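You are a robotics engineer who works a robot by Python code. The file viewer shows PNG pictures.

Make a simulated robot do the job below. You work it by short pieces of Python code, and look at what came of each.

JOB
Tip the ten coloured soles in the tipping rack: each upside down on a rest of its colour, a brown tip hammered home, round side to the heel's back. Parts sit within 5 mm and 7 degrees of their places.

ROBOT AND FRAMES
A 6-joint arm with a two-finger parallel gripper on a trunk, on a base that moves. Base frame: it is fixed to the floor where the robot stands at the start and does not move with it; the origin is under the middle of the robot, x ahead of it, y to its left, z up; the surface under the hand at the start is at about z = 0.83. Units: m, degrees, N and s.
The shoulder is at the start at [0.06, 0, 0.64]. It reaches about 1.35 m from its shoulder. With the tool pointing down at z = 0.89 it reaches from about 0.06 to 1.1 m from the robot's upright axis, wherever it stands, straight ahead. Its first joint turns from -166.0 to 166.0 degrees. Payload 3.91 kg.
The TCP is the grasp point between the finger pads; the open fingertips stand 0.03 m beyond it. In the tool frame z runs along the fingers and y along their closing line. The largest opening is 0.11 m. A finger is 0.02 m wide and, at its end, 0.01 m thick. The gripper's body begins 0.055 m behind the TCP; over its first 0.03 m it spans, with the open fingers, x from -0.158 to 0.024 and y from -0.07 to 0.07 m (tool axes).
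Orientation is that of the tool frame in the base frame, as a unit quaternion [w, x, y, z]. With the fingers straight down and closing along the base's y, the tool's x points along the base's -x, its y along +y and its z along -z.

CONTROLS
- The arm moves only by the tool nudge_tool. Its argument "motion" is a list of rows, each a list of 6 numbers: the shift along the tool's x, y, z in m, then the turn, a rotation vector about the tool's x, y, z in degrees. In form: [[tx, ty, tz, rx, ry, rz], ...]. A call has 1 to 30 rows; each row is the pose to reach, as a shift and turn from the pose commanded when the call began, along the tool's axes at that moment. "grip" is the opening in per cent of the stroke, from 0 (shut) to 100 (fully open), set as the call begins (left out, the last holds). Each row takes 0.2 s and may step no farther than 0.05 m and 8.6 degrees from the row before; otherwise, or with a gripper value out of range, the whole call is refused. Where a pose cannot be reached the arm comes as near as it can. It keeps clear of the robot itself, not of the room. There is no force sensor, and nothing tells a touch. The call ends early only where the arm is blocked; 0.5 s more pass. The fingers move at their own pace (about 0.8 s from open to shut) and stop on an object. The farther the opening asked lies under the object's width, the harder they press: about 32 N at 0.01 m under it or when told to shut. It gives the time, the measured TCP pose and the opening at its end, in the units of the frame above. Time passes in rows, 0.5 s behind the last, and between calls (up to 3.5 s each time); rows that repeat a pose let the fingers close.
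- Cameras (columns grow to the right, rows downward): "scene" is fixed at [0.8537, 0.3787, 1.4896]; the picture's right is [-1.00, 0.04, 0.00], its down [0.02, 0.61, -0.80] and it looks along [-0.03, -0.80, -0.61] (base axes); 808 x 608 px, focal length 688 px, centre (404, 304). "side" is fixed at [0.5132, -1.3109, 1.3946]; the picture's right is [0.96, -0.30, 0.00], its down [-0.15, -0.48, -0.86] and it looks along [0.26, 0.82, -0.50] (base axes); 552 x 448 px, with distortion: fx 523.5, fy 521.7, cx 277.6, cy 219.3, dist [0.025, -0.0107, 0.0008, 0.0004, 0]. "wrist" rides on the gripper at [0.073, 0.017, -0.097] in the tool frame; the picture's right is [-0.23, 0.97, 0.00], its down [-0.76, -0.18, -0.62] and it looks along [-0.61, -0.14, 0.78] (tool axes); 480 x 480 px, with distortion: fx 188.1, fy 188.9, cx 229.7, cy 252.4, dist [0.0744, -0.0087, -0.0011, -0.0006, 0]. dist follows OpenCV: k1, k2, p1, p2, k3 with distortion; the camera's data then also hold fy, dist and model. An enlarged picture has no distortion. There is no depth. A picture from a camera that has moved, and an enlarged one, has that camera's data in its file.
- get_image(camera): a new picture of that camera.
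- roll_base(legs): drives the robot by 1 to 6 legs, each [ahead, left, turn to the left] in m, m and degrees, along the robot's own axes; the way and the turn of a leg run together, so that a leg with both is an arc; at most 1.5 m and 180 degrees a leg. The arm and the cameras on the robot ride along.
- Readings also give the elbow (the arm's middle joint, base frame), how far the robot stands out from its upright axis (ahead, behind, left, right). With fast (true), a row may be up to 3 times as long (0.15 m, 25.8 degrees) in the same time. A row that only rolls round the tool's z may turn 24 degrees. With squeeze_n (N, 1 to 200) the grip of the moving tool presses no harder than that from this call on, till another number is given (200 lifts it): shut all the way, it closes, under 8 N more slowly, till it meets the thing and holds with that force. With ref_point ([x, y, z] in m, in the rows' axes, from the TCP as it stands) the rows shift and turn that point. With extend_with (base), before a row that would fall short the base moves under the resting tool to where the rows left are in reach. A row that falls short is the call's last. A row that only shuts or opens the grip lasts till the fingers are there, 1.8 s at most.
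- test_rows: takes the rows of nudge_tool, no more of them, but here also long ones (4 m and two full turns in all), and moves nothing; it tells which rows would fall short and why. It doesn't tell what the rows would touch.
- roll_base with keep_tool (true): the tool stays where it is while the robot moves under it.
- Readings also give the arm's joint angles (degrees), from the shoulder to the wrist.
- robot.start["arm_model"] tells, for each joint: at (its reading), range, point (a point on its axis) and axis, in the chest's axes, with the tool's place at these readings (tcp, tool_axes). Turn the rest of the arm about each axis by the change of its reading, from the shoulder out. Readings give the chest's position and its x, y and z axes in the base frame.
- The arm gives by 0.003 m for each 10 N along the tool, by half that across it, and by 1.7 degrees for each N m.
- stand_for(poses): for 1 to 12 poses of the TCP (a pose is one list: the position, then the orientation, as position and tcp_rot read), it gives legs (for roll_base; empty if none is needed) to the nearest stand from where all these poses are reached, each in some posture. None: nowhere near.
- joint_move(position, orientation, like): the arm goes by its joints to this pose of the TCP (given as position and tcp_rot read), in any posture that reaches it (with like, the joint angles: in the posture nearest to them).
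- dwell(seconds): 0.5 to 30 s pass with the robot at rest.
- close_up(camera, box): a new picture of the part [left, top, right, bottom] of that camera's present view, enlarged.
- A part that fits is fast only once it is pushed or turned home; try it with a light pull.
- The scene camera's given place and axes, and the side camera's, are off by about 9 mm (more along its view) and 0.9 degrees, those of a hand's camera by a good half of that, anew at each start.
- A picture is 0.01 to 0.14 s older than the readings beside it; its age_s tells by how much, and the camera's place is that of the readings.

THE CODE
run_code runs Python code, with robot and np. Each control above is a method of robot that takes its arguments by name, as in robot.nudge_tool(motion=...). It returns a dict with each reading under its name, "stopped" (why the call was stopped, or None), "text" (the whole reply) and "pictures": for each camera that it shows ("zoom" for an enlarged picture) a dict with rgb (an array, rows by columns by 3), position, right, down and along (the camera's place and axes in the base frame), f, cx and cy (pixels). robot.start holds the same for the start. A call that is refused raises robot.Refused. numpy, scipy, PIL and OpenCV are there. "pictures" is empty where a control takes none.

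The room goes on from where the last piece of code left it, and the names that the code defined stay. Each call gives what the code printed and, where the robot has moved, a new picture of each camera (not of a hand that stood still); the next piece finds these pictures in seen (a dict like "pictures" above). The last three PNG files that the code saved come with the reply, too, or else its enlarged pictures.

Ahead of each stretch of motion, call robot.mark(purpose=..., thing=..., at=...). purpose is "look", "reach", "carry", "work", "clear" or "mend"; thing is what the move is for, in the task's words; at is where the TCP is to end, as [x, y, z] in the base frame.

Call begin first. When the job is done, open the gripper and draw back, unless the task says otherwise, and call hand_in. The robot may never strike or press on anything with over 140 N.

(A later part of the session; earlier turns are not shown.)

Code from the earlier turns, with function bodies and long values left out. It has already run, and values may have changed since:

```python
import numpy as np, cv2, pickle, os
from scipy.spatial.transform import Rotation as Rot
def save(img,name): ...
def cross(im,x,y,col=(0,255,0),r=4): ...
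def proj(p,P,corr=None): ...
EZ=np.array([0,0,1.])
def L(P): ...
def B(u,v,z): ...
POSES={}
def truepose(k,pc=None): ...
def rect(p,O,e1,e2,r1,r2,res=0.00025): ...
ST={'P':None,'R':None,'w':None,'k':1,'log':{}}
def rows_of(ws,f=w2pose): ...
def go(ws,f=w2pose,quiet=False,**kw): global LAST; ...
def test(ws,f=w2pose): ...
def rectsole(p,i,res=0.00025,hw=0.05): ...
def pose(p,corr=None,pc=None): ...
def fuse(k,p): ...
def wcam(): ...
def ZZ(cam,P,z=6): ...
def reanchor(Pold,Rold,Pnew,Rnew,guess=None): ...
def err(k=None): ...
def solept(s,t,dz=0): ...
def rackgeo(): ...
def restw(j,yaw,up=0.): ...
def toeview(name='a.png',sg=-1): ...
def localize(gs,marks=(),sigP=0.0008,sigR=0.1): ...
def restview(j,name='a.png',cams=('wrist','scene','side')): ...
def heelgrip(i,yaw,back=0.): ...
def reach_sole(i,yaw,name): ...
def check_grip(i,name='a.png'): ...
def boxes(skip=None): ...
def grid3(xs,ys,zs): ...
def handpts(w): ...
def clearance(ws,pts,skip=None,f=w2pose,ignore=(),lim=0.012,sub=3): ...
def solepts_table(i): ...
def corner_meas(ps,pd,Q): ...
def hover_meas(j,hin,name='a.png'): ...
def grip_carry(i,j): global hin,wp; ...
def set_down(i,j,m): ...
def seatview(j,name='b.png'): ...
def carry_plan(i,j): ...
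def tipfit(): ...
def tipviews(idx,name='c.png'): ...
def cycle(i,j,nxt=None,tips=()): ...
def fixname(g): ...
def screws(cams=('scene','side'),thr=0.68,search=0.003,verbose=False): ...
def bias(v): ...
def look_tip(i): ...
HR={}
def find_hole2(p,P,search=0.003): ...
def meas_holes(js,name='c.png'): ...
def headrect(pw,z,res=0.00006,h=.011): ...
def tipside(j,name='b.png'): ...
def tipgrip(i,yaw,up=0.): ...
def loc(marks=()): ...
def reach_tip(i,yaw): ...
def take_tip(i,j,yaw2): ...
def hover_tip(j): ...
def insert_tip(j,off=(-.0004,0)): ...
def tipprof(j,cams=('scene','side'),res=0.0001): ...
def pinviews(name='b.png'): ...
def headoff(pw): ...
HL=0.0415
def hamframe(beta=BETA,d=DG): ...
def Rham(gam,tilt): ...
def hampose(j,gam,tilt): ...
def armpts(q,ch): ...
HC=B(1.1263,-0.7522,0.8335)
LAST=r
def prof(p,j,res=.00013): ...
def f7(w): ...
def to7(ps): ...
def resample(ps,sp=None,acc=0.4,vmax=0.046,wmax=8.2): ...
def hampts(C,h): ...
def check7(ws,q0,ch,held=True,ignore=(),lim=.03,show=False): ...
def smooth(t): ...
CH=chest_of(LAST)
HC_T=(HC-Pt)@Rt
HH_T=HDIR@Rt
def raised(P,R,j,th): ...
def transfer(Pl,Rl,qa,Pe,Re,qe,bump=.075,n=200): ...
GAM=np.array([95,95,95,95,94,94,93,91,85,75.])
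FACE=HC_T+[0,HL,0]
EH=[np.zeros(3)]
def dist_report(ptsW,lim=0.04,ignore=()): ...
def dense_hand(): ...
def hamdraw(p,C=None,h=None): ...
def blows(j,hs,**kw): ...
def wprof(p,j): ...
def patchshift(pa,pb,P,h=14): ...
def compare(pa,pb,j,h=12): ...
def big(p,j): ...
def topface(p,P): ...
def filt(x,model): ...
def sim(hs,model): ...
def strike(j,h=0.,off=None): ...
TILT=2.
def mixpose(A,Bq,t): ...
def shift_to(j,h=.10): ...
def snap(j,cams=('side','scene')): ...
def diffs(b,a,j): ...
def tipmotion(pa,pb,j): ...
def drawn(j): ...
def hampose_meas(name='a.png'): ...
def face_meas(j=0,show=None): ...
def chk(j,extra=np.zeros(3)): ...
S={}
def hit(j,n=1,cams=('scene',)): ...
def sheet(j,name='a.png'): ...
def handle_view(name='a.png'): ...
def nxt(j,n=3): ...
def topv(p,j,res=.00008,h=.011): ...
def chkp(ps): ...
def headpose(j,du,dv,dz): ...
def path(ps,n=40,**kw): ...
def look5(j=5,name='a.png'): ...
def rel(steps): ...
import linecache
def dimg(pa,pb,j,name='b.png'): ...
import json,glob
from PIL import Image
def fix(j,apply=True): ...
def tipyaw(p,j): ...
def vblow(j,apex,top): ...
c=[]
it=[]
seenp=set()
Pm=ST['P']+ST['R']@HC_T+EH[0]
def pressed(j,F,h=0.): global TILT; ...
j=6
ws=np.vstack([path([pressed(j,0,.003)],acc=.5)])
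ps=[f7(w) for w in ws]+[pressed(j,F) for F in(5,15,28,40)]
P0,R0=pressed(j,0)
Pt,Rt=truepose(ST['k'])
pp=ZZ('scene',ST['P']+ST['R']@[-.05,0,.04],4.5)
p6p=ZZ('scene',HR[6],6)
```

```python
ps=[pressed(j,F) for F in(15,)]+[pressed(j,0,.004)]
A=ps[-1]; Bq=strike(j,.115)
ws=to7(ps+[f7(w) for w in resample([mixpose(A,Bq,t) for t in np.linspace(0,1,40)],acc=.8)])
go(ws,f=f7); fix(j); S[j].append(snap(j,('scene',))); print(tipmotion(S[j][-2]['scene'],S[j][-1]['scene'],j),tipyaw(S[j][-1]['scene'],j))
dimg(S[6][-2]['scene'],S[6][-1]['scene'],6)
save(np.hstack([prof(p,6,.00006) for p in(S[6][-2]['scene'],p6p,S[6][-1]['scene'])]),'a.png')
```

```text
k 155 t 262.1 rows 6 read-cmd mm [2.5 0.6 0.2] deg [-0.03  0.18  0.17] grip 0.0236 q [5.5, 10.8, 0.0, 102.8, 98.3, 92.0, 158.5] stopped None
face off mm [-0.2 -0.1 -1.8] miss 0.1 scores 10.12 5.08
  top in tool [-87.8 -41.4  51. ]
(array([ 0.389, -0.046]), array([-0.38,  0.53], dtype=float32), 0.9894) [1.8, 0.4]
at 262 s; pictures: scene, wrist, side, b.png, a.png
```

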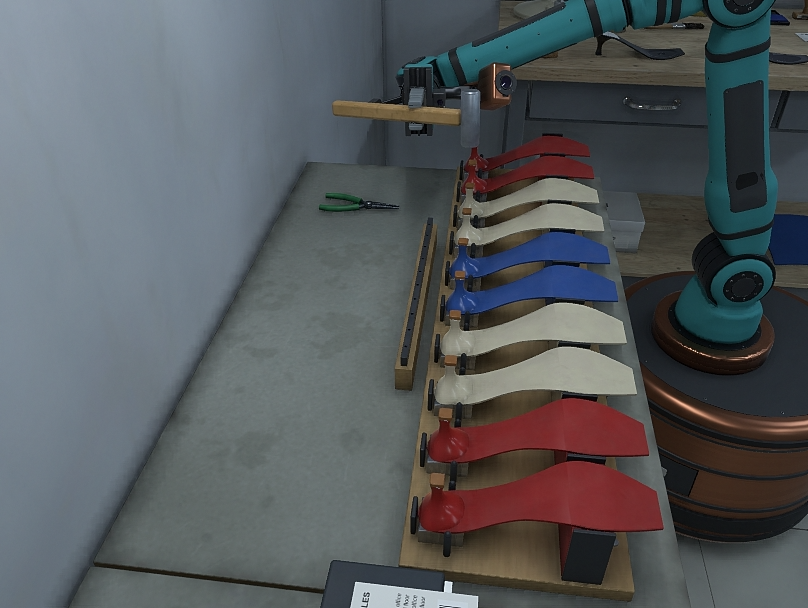

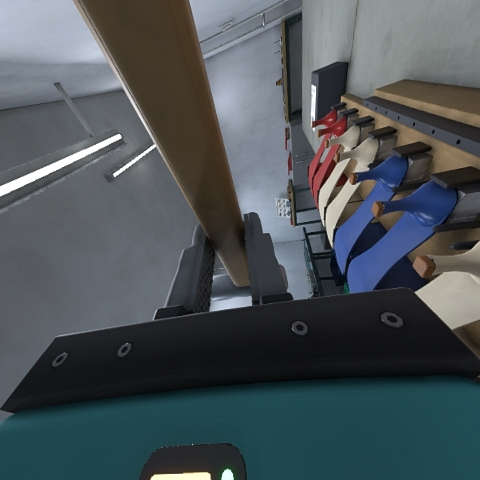

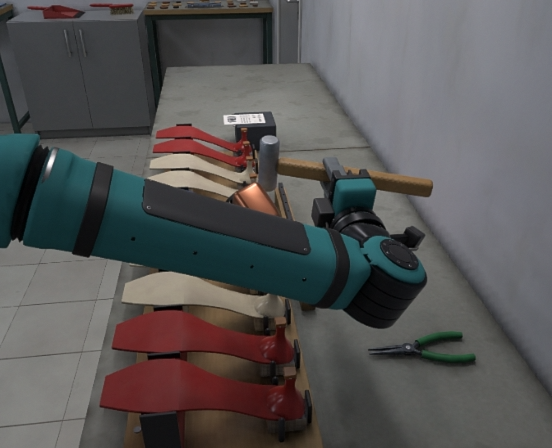

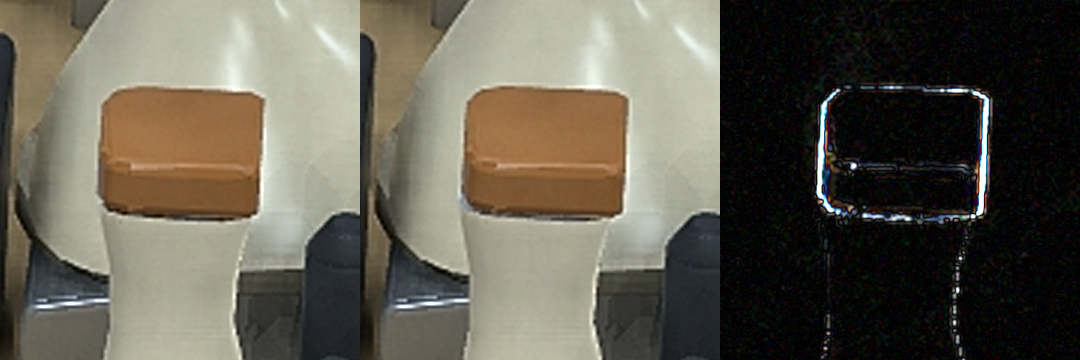

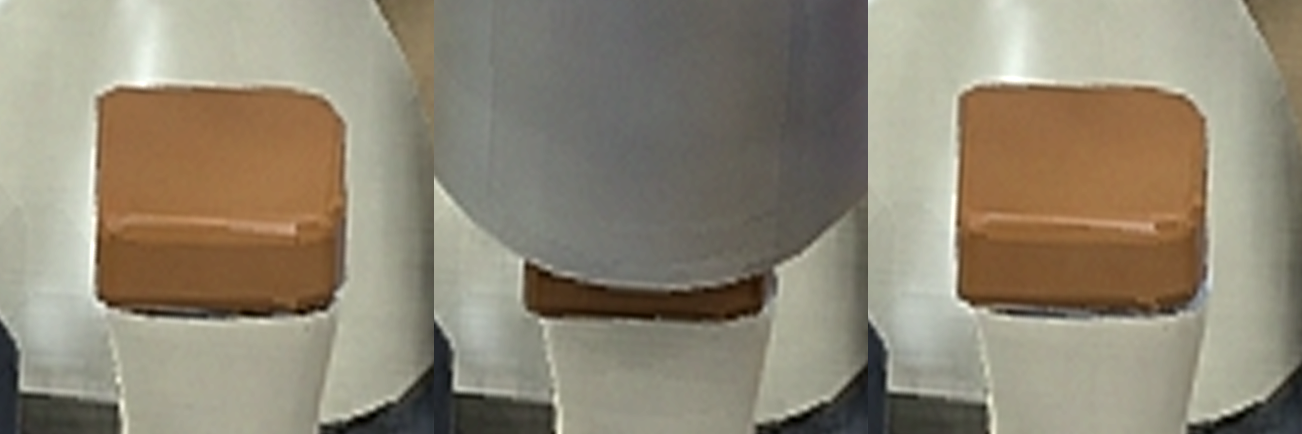

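```python
j=6
robot.mark(purpose='work',thing='brown tip',at=list(strike(j,0)[0]))
S[j]=S[j][-1:]
print(np.linalg.norm(strike(6,-.056)[0]-ST['P']))
vblow(6,-.056,.112); vblow(6,-.059,.112); sheet(6)
```

```text
0.14939906651718793
blow 6 -0.056 t 263.2 grip 0.0238 stopped None
  tip (array([-0.036,  0.017]), array([-0.07,  0.28], dtype=float32), 0.9864) [2.0, 0.8]
face off mm [ 1.6 -0.7 -3.7] miss 0.1 scores 10.18 6.11
  top in tool [-85.6 -41.3  50.2]
blow 6 -0.059 t 264.2 grip 0.0238 stopped None
  tip (array([0.004, 0.015]), array([-0.32,  0.39], dtype=float32), 0.9927) [2.3, 0.9]
face off mm [-3.6 -0.1 -2.8] miss 0.1 scores 10.07 5.84
  top in tool [-90.2 -40.8  49.3]
at 264 s; pictures: scene, wrist, side, a.png
```

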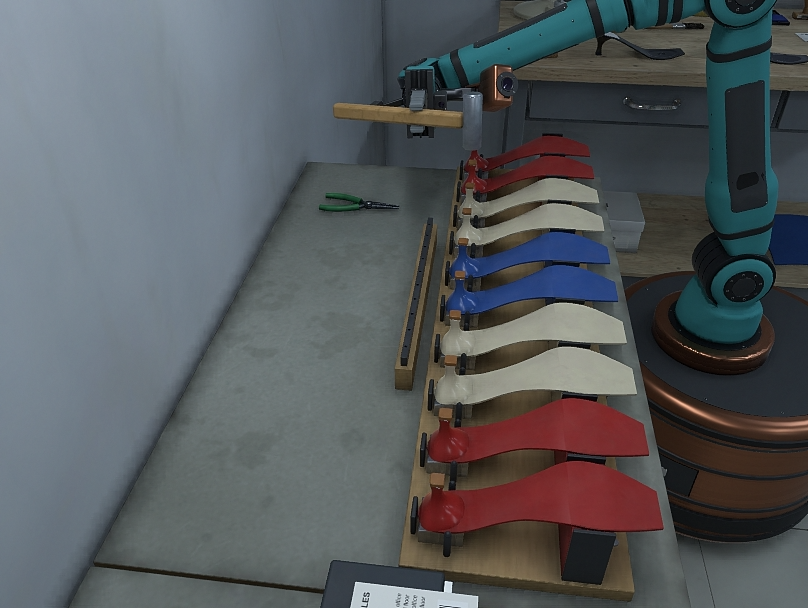

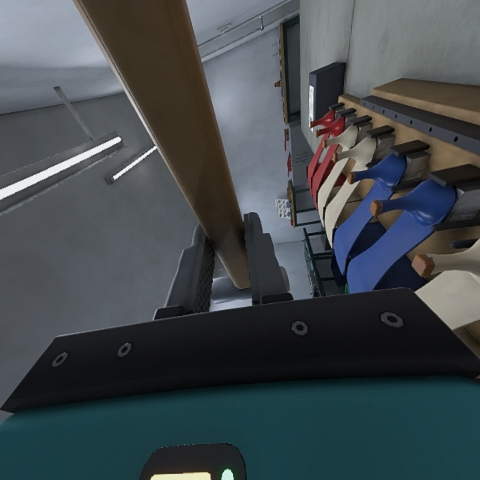

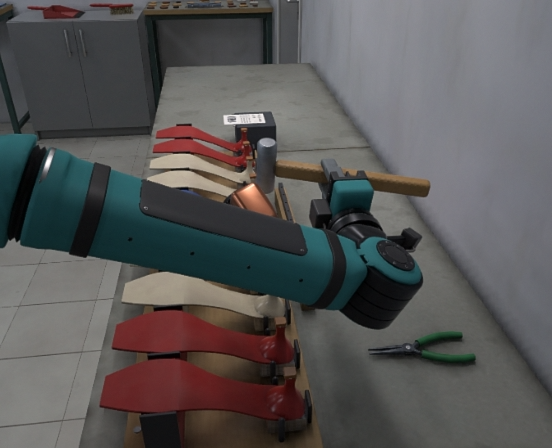

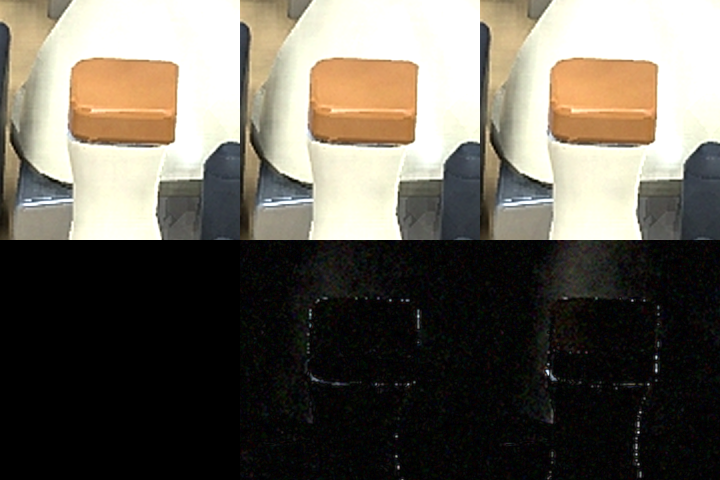

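```python
tg=headpose(6,-.003,-.0275,-.005)
robot.mark(purpose='look',thing='brown tip',at=list(tg[0]))
go(path([headpose(6,-.003,-.0275,.02),tg],acc=.35),f=f7)
low,p6a=look5(6)
```

```text
k 158 t 265.6 rows 5 read-cmd mm [-0.3 -0.7 -0.2] deg [ 0.27 -0.01 -0.16] grip 0.0238 q [6.8, 12.9, 0.0, 107.8, 88.7, 88.9, 148.7] stopped None
face off mm [ 1.2  0.5 -1.4] miss 0.0 scores 8.12 7.11
lower face rel. tip top [ -1.7 -26.6  -6.4] miss 0.0
yaw [1.6, 0.7]
at 266 s; pictures: scene, wrist, side, a.png
```

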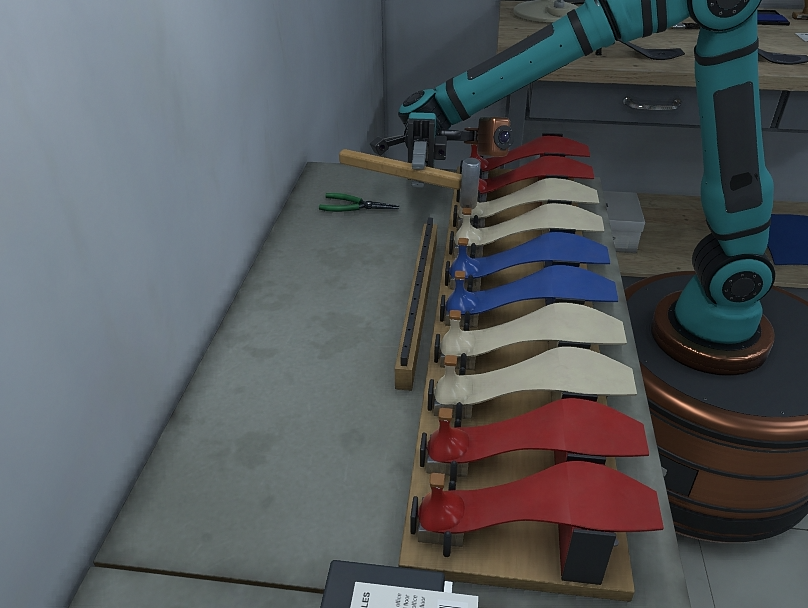

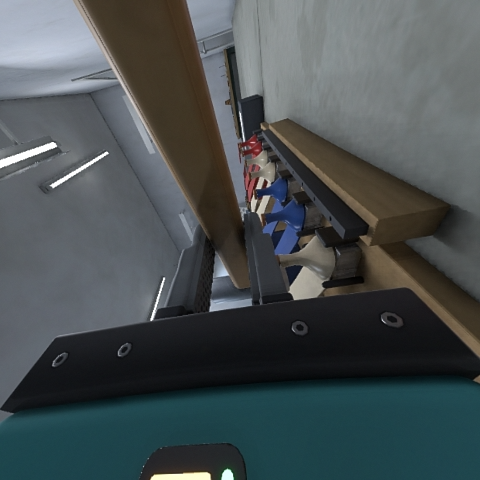

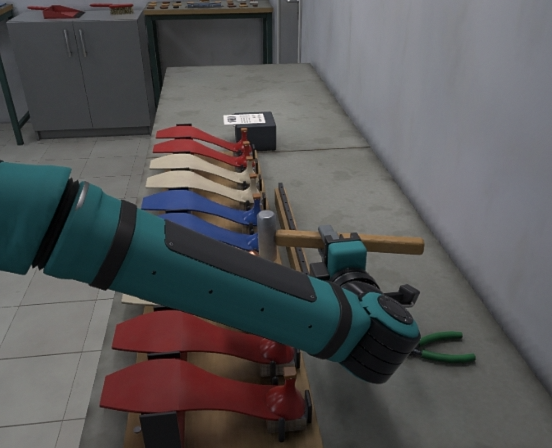

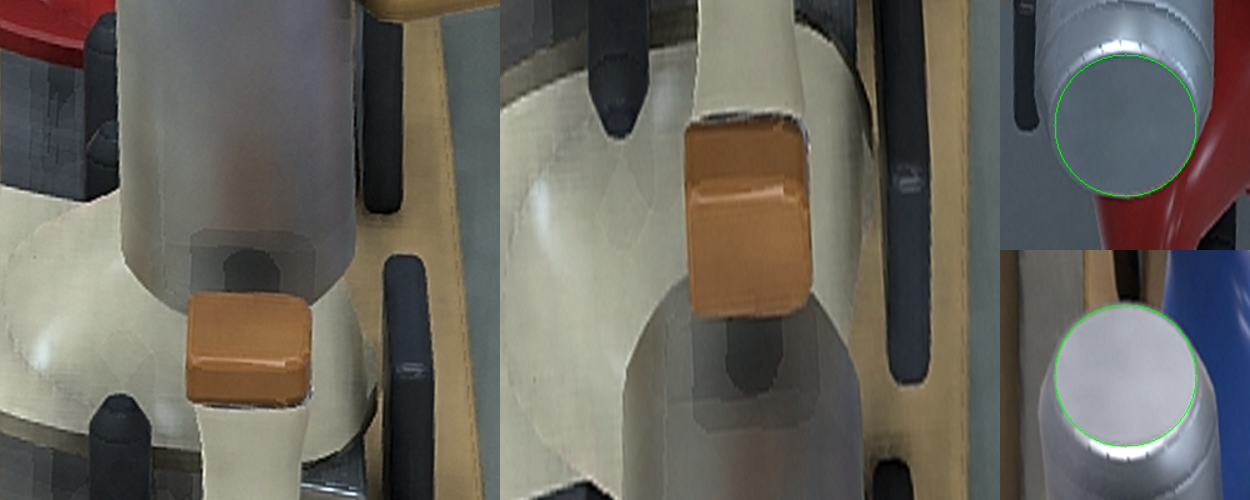

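```python
robot.mark(purpose='look',thing='brown tip',at=list(ST['P']+B(-.0046,.0037,.001)))
rel([(-2.5,1.9,.7),(-3.7,2.8,1),(-4.2,3.3,1),(-4.6,3.7,1)])
low,p6b=look5(6); dimg(p6a,p6b,6)
```

```text
k 159 t 266.6 rows 4 read-cmd mm [-0.1  1.4 -0.2] deg [ 0.27 -0.01 -0.16] grip 0.0238 q [6.4, 12.5, 0.0, 108.2, 88.9, 88.5, 148.7] stopped None
face off mm [ 1.4  1.3 -0.8] miss 0.1 scores 8.73 6.9
lower face rel. tip top [ -6.2 -22.1  -4.8] miss 0.1
yaw [-2.5, 1.2]
at 267 s; pictures: scene, wrist, side, a.png, b.png
```

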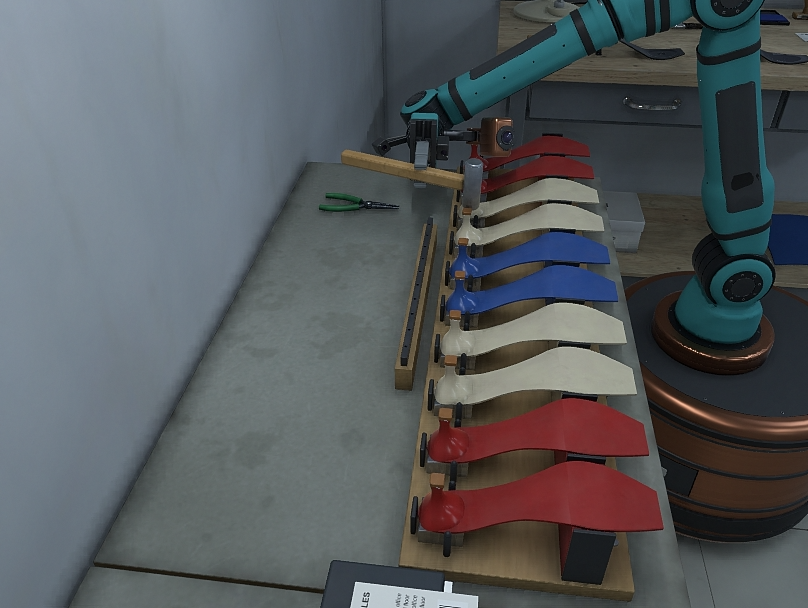

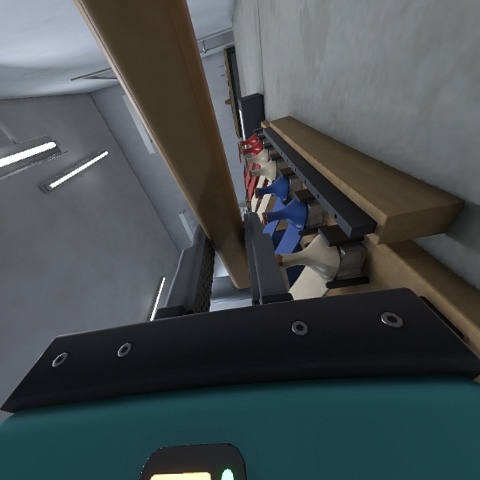

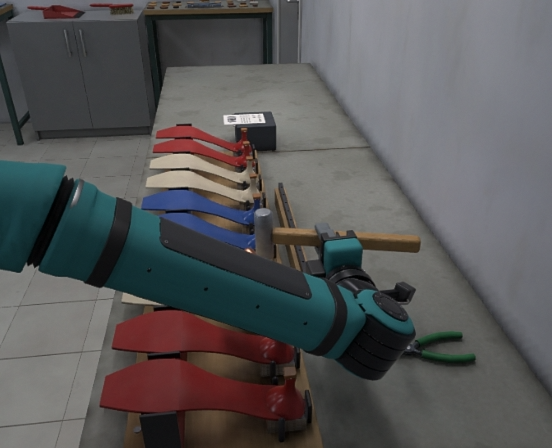

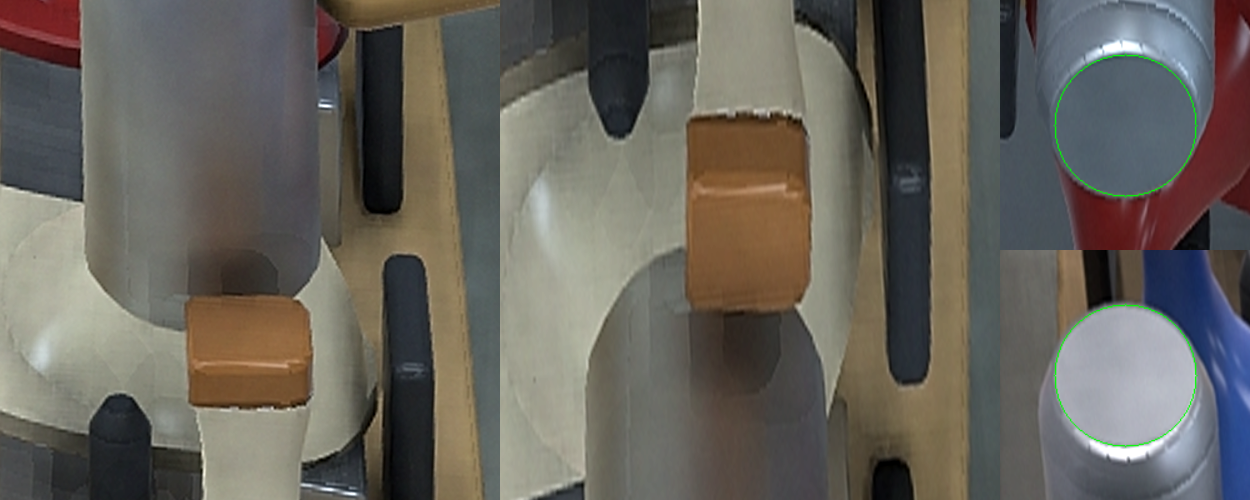

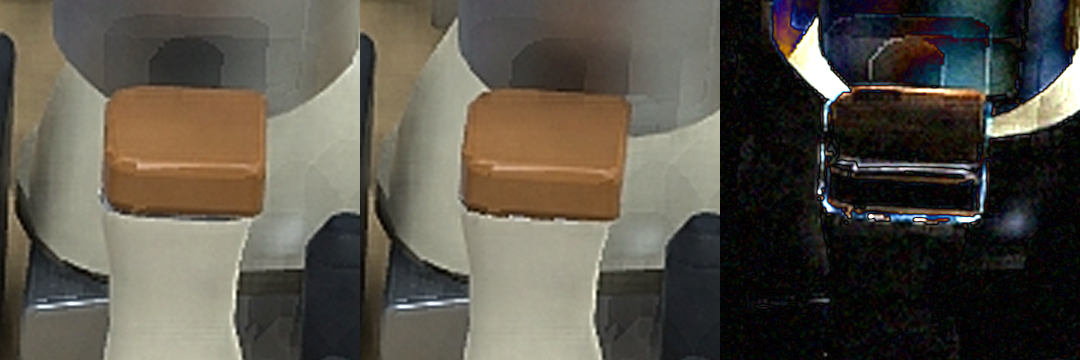

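```python
t=fix(6,False); handle_view_=None
Pt,Rt=truepose(ST['k']); ims=[]
for c in('side',):
    p=ZZ(c,Pt+Rt@[0.02,-.012,.01],3.0); im=np.clip(rect(p,Pt+Rt@[0,-.0119,0],Rt[:,0],-Rt[:,2],(-.11,.19),(-.08,.07),.0003)*1.4,0,255).astype(np.uint8)
    for x,z in((-.01,.03),(.01,.03),(0,0),(-.01,0),(.01,0)): cross(im,(x+.11)/.0003,(.08-z)/.0003,r=3)
    ims.append(im)
save(np.vstack(ims),'a.png')
print({k:(v.min(0).round(3).tolist(),v.max(0).round(3).tolist()) for k,v in handpts(.024).items()})
```

```text
face off mm [ 1.4  1.3 -0.8] miss 0.1 scores 8.72 6.9
  top in tool [-88.1 -41.5  48.5]
{'finger': ([-0.01, -0.022, 0.0], [0.01, 0.022, 0.03]), 'mount': ([-0.013, -0.028, -0.043], [0.013, 0.028, 0.0]), 'rail': ([-0.024, -0.055, -0.095], [0.024, 0.055, -0.054]), 'block': ([-0.045, -0.02, -0.095], [-0.045, 0.02, -0.058]), 'copper': ([-0.168, -0.052, -0.125], [-0.1, 0.026, -0.052]), 'cam': ([0.07, 0.002, -0.13], [0.1, 0.034, -0.095]), 'wrist': ([-0.047, -0.047, -0.25], [0.047, 0.047, -0.135])}
at 267 s; pictures: a.png
```

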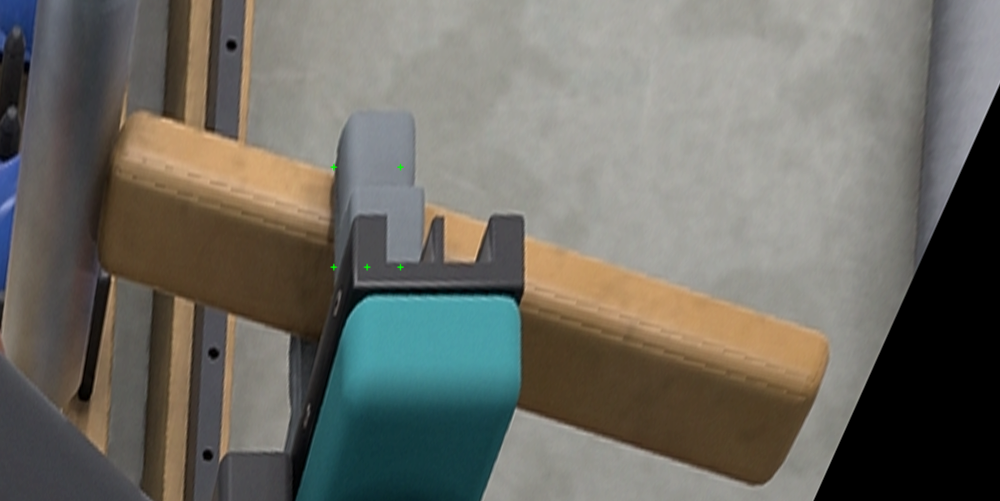

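```python
HCN=np.array([-.0885,0,.0475]); HHN=np.array([-np.cos(np.radians(18)),0,np.sin(np.radians(18))])
def neck(j,F=0,h=0.,gam=None,c=np.array([-.0215,.012,.0216]),off=np.zeros(3)):
    R=Rham(gam or GAM[j],0)[0]; P=HR[j]+[0,0,.0055+h]-R@c+off
    lever=R@c; lever[2]=0; a=np.cross(lever,EZ); l=np.linalg.norm(a); a/=l
    return P-EZ*.00015*F,Rot.from_rotvec(-a*.0297*F*l).as_matrix()@R
for g in(65,75,85): chkp([neck(9,0,.02,g),neck(9,0,-.003,g)])
print({k:np.round(v,3).tolist() for k,v in boxes().items() if k.endswith('9') or not k[-1].isdigit()})
```

```text
[ 30.   2.   0. 126.  93.  86. 142.] 1e-05 {'finger': (1, 'rheel9', 1), 'mount': (11, 'rbell9', 1), 'rail': (25, 'anvils', 1), 'copper': (-15, 'toerests', 1), 'head': (1, 'rsoleC8', 1), 'handle': (-2, 'rheel9', 1), 'block': (36, 'rsoleB9', 1)}
[ 29.   6.   0. 122.  87.  93. 143.] 1e-05 {'finger': (-1, 'rheel9', 1), 'mount': (11, 'rbell9', 1), 'rail': (29, 'anvils', 1), 'copper': (-7, 'toerests', 1), 'head': (3, 'rsoleC9', 1), 'handle': (-2, 'rheel9', 1)}
[ 28.   9.   0. 117.  82. 101. 143.] 1e-05 {'finger': (0, 'rheel9', 1), 'mount': (11, 'rbell9', 1), 'rail': (32, 'anvils', 1), 'copper': (14, 'toerests', 1), 'head': (-4, 'rsoleB9', 1), 'handle': (-3, 'rheel9', 1)}
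{'wall': [1.166, 1.5, -2.0, 2.0, 0.0, 3.0], 'table': [0.538, 1.166, -0.83, 1.0, 0.7, 0.82], 'board': [0.598, 0.838, -0.81, 0.122, 0.82, 0.839], 'printer': [0.76, 0.9, 0.158, 0.28, 0.82, 0.902], 'toerests': [0.63, 0.67, -0.806, 0.118, 0.82, 0.925], 'anvils': [0.772, 0.83, -0.8, 0.11, 0.82, 0.879], 'strip': [0.855, 0.88, -0.525, -0.16, 0.82, 0.882], 'rheel9': [0.793, 0.813, -0.767, -0.747, 0.86, 0.922], 'rbell9': [0.775, 0.823, -0.782, -0.732, 0.86, 0.892], 'rsoleA9': [0.58, 0.7, -0.798, -0.716, 0.9, 0.921], 'rsoleB9': [0.7, 0.73, -0.787, -0.727, 0.88, 0.907], 'rsoleC9': [0.73, 0.775, -0.783, -0.731, 0.87, 0.892]}
at 267 s; pictures: none, as the robot has not moved
```

```python
def neck(j,F=0,h=0.,gam=None,roll=14,a_=.0175,off=np.zeros(3)):
    R=Rham(gam or GAM[j],0)[0]; ax=np.cross(R@HHN,EZ); ax/=np.linalg.norm(ax); R=Rot.from_rotvec(ax*np.radians(roll)).as_matrix()@R
    c=np.array([-a_,.012,.0146+a_*np.tan(np.radians(18))]); hd=R@HHN; hd[2]=0; hd/=np.linalg.norm(hd)
    P=HR[j]+[0,0,.0055+h]-hd*.0065-R@c+off
    lever=R@c; lever[2]=0; a=np.cross(lever,EZ); l=np.linalg.norm(a); a/=l
    return P-EZ*.00015*F,Rot.from_rotvec(-a*.0297*F*l).as_matrix()@R
for g in(70,78,85):
    for ro in(12,16): print(g,ro,end=' '); chkp([neck(9,0,.02,g,ro),neck(9,0,-.003,g,ro)])
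```

```text
70 12 [ 30.   5.   0. 124.  93.  92. 152.] 1e-05 {'finger': (0, 'rheel9', 1), 'mount': (8, 'rbell9', 1), 'rail': (23, 'anvils', 1), 'copper': (3, 'toerests', 1), 'head': (8, 'rsoleB8', 1), 'handle': (-1, 'rheel9', 1)}
70 16 [ 30.   5.   0. 125.  94.  92. 155.] 1e-05 {'finger': (0, 'rheel9', 1), 'mount': (6, 'rbell9', 1), 'rail': (22, 'anvils', 1), 'copper': (5, 'toerests', 1), 'head': (10, 'rsoleB8', 1), 'handle': (-1, 'rheel9', 1)}
78 12 [ 29.   8.   0. 121.  89.  98. 153.] 1e-05 {'finger': (-1, 'rheel9', 1), 'mount': (8, 'rbell9', 1), 'rail': (27, 'anvils', 1), 'copper': (6, 'toerests', 1), 'head': (3, 'rsoleB9', 1), 'handle': (-1, 'rheel9', 1)}
78 16 [ 29.   8.   0. 121.  90.  98. 156.] 1e-05 {'finger': (-1, 'rheel9', 1), 'mount': (6, 'rbell9', 1), 'rail': (25, 'anvils', 1), 'copper': (13, 'toerests', 1), 'head': (4, 'rsoleB9', 1), 'handle': (-1, 'rheel9', 1)}
85 12 [ 28.  10.   0. 118.  85. 102. 153.] 1e-05 {'finger': (0, 'rheel9', 1), 'mount': (9, 'rbell9', 1), 'rail': (29, 'anvils', 1), 'copper': (17, 'toerests', 1), 'head': (0, 'rsoleB9', 1), 'handle': (-2, 'rheel9', 1)}
85 16 [ 28.  10.   0. 118.  86. 103. 156.] 1e-05 {'finger': (-1, 'rheel9', 1), 'mount': (8, 'rbell9', 1), 'rail': (28, 'anvils', 1), 'copper': (21, 'toerests', 1), 'head': (4, 'rsoleB9', 1), 'handle': (-2, 'rheel9', 1)}
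at 267 s; pictures: none, as the robot has not moved
```

```python
NK=dict(gam=72,roll=16,a_=.0195)
P0,R0=ST['P'].copy(),ST['R'].copy()
ps=[(P0+B(.001,-.004,.002),R0),headpose(6,0,-.04,.025),headpose(7,-.01,-.03,.04),neck(9,0,.05,off=B(.006,.03,0),**NK),neck(9,0,.03,off=B(.003,0,0),**NK),neck(9,0,.007,off=B(.002,0,0),**NK)]
ws=path(ps,acc=.35)
HC0,HH0=HC_T.copy(),HH_T.copy()
def check8(ws,**kw):
    global HC_T,HH_T
    HC_T,HH_T=HCN,HHN
    try: return check7(ws,LAST['joint angles'],CH,**kw)
    finally: HC_T,HH_T=HC0,HH0
check8(ws[1:-3]); check8(ws,ignore=(('head','rheel6'),))
print(robot.test_rows(motion=rows_of(ws,f7))['text'])
```

```text
rows 6 joint margin 12 {'copper': (29, 'rheel8', 1), 'head': (15, 'rheel6', 1), 'rail': (10, 'rheel9', 6)}
rows 10 joint margin 12 {'copper': (15, 'toerests', 10), 'head': (17, 'rsoleB9', 10), 'rail': (10, 'rheel9', 7), 'mount': (11, 'rheel9', 9), 'finger': (1, 'rheel9', 10), 'handle': (6, 'rheel9', 10)}
every row is in reach
at 267 s; pictures: scene, wrist, side
```

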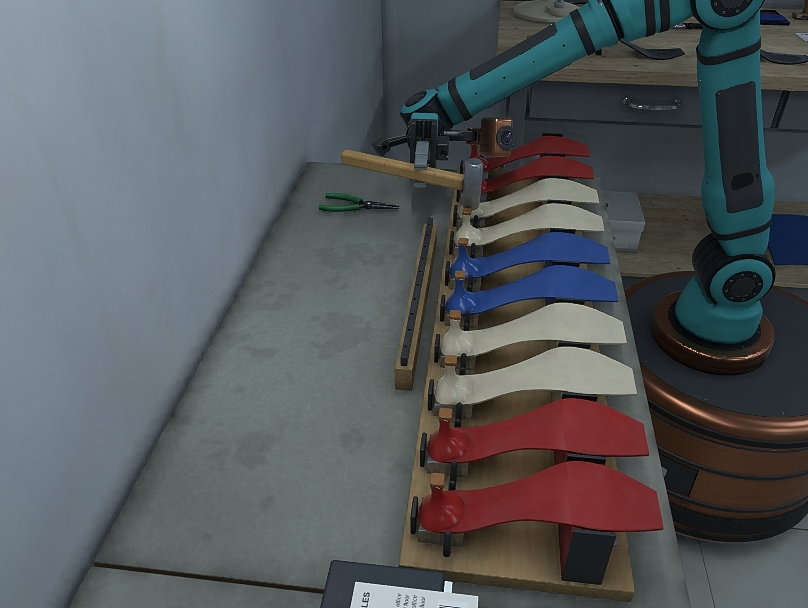

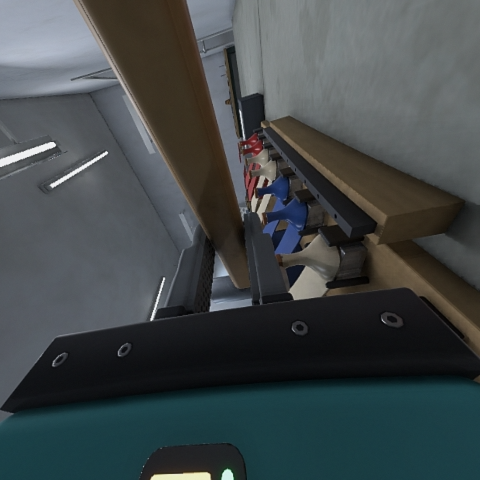

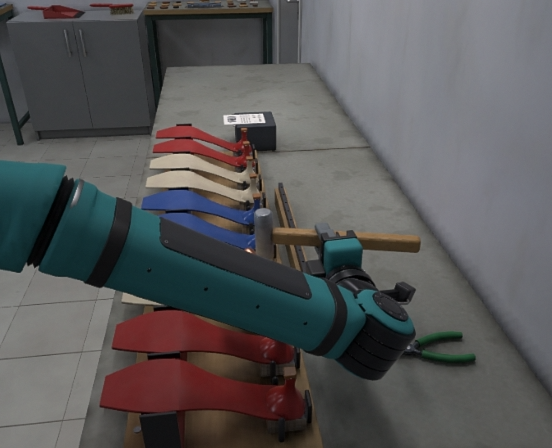

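```python
ps=[(P0+B(.001,-.004,.002),R0),headpose(6,0,-.04,.025),headpose(7,0,-.03,.05),neck(9,0,.075,off=B(.012,.06,0),**NK),neck(9,0,.055,off=B(.006,.005,0),**NK),neck(9,0,.03,off=B(.004,0,0),**NK),neck(9,0,.007,off=B(.003,0,0),**NK)]
ws=path(ps,acc=.35); check8(ws,ignore=(('head','rheel6'),))
robot.mark(purpose='work',thing='brown tip',at=list(neck(9,0,0,**NK)[0]))
go(ws,f=f7)
def look9(name='a.png'):
    a=ZZ('scene',HR[9],6); b=ZZ('side',HR[9],4); w=ZZ('wrist',HR[9],3)
    save(np.clip(a['rgb']*1.6,0,255).astype(np.uint8),name); save(np.hstack([np.clip(b['rgb']*1.4,0,255).astype(np.uint8)[:448],np.clip(w['rgb']*1.4,0,255).astype(np.uint8)[:448]]),'b.png'); return a,b,w
h9=look9()
```

```text
rows 11 joint margin 9 {'copper': (15, 'toerests', 11), 'head': (17, 'rsoleB9', 11), 'rail': (22, 'rheel9', 7), 'finger': (2, 'rheel9', 11), 'mount': (13, 'rheel9', 10), 'handle': (6, 'rheel9', 11)}
k 160 t 269.9 rows 11 read-cmd mm [1.6 2.  0.7] deg [0.03 0.49 0.06] grip 0.0238 q [29.4, 5.7, 0.0, 123.0, 93.3, 93.6, 156.8] stopped None
at 270 s; pictures: scene, wrist, side, a.png, b.png
```

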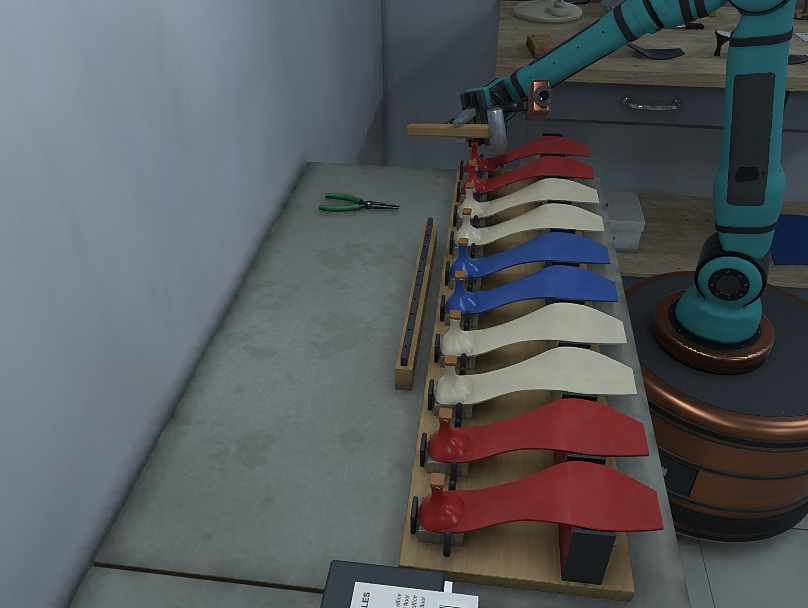

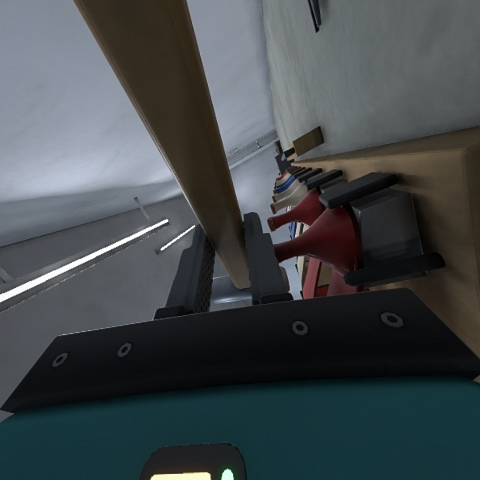

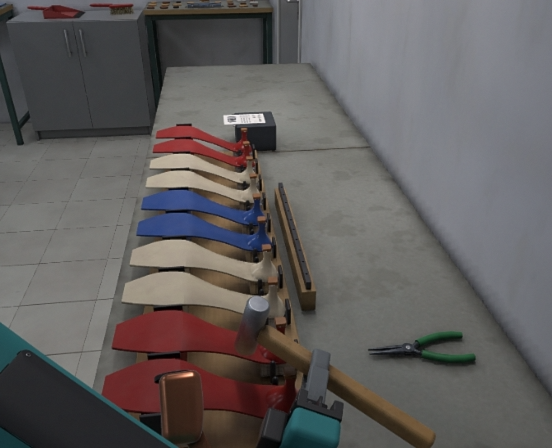

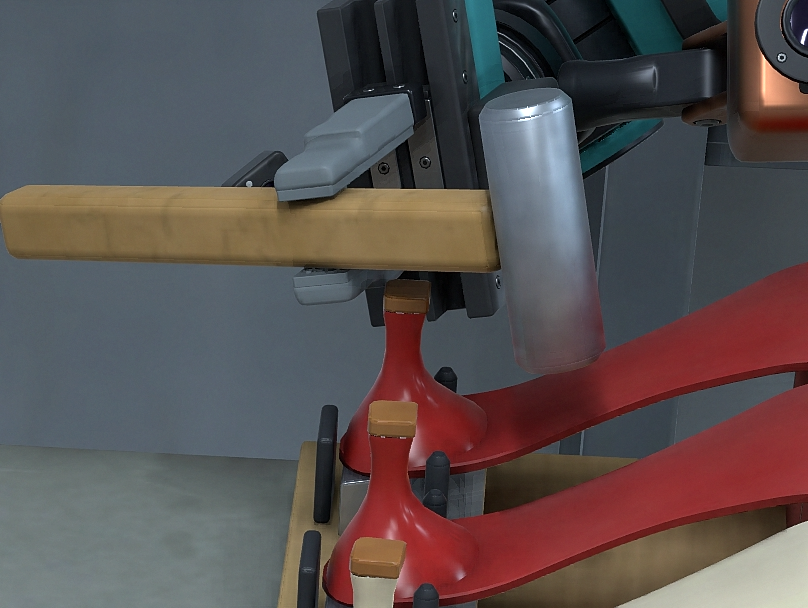

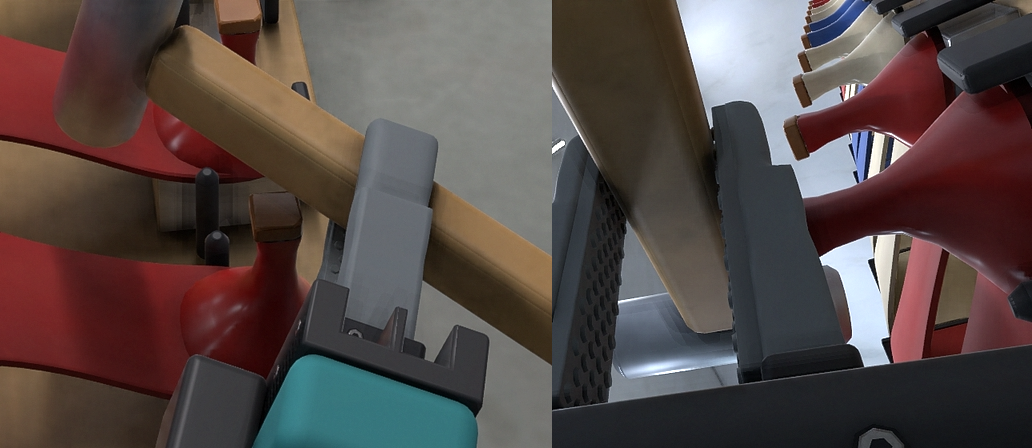

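```python
Pt,Rt=truepose(ST['k']); t=fix(9,False); print(t)
def handle_lines(p,dP=np.zeros(3)):
    im=np.clip(p['rgb']*1.5,0,255).astype(np.uint8); n=np.cross(HHN,[0,1,0]); c0=np.array([0,0,.0146])
    for a in(-.0112,.0112):
        for b in(-.009,.009):
            q=[proj(p,Pt+dP+Rt@(c0+HHN*s+np.array([0,a,0])+n*b)) for s in(-.13,.077)]
            cv2.line(im,tuple(np.round(q[0]).astype(int).tolist()),tuple(np.round(q[1]).astype(int).tolist()),(0,255,0),1)
    for du in(-.007,.007):
        for dv in(-.007,.007): cross(im,*proj(p,HR[9]+B(du,dv,.0055)),col=(255,255,0),r=2)
    return im
save(handle_lines(h9[0]),'a.png'); save(handle_lines(h9[1]),'b.png')
c=np.array([-.0195,.012,.0146+.0195*np.tan(np.radians(18))]); print('contact pt rel tip top',L(Pt+Rt@c-HR[9]-[0,0,.0055])*1000, 'top bias',L(Rt@(t-HCN+[0,HL,0]))*1000)
```

```text
face off mm [-1.6  6.6  2.8] miss 0.0 scores 4.18 4.49
  top in tool [-87.1 -40.7  47.1]
[-0.0871 -0.0407  0.0471]
contact pt rel tip top [ 8.6509 -2.8612  7.9603] top bias [ 0.9524 -0.6218 -1.1823]
at 270 s; pictures: a.png, b.png
```

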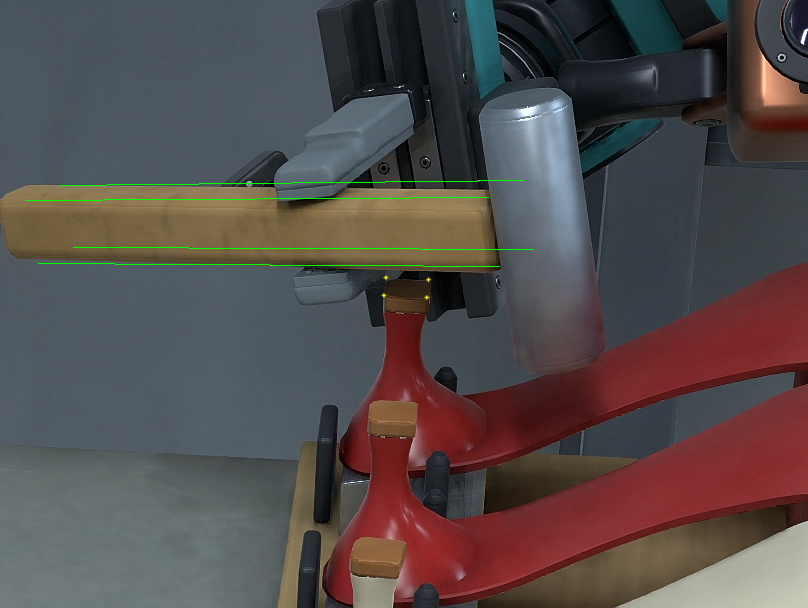

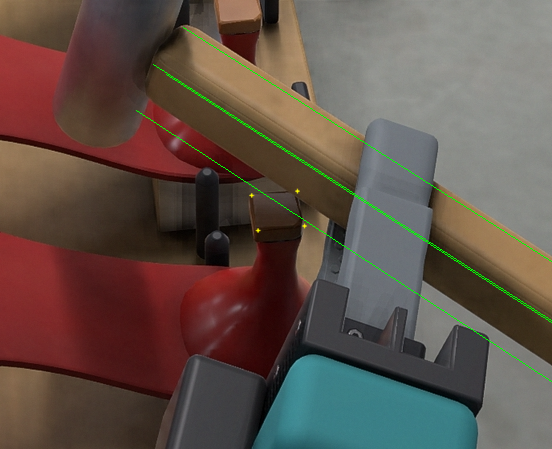

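```python
off=B(.003-.0032,-.0044,0)
ps=[neck(9,0,.003,off=off,**NK),neck(9,0,0,off=off,**NK)]+[neck(9,F,-.0005,off=off,**NK) for F in(15,32,48,60)]
go(to7(ps),f=f7)
P0,R0=neck(9,0,0,off=off,**NK); Pt,Rt=truepose(ST['k'])
print('TCP vs unloaded pose mm',(L(Pt-P0)*1000).round(1),'deg',np.degrees(Rot.from_matrix(Rt@R0.T).as_rotvec()).round(1))
h9b=look9()
```

```text
k 161 t 271.3 rows 6 read-cmd mm [1.4 1.1 8.3] deg [ 2.02  0.43 -0.31] grip 0.0235 q [29.9, 6.3, 0.0, 123.5, 92.7, 93.6, 154.3] stopped None
TCP vs unloaded pose mm [ 1.4  1.1 -1.2] deg [-0.9 -0.8 -0.3]
at 271 s; pictures: scene, wrist, side, a.png, b.png
```

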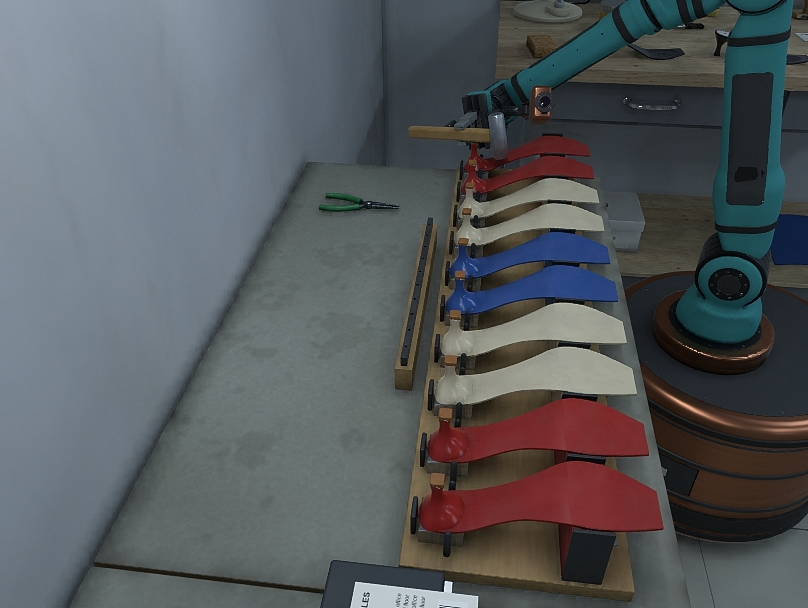

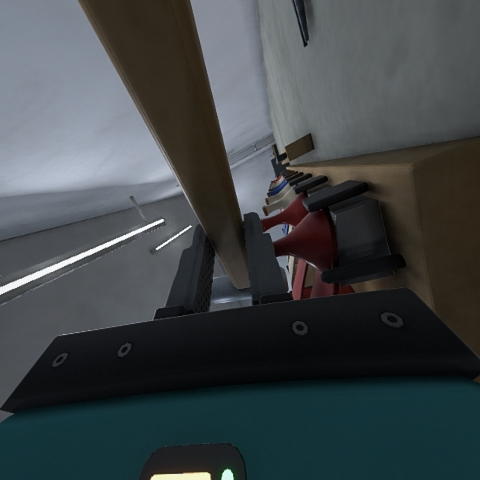

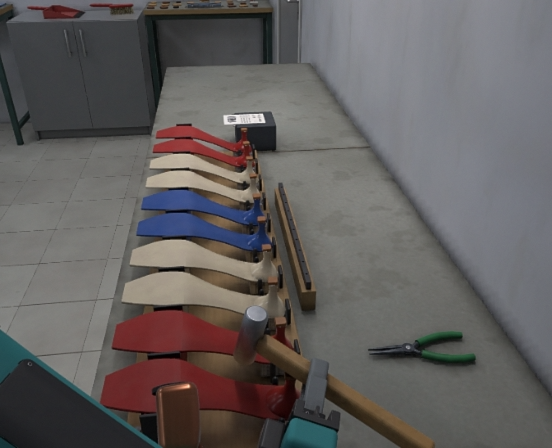

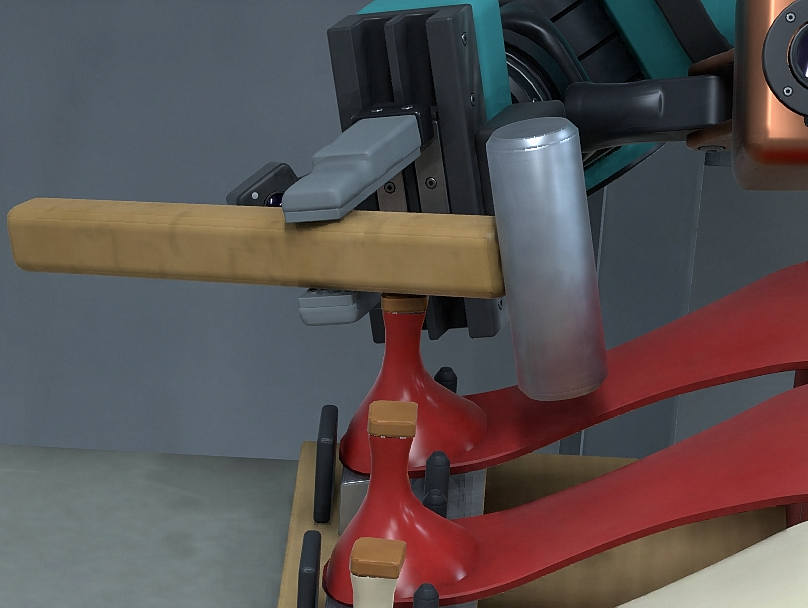

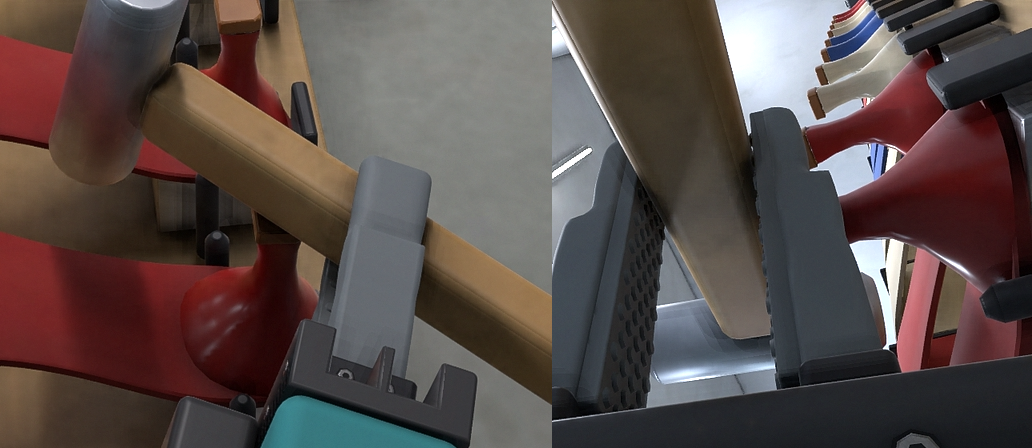

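```python
go(to7([neck(9,F,-.0005,off=off,**NK) for F in(73,86)]),f=f7)
Pt,Rt=truepose(ST['k'])
print('TCP vs unloaded pose mm',(L(Pt-P0)*1000).round(1),'deg',np.degrees(Rot.from_matrix(Rt@R0.T).as_rotvec()).round(1))
h9c=look9()
```

```text
k 162 t 272.0 rows 2 read-cmd mm [ 2.8 -0.1 11.3] deg [2.75 0.82 0.01] grip 0.0237 q [29.9, 6.4, 0.0, 123.2, 92.3, 93.5, 153.9] stopped None
TCP vs unloaded pose mm [ 2.8 -0.1 -2.1] deg [-1.4 -1.  -0. ]
at 272 s; pictures: scene, wrist, side, a.png, b.png
```

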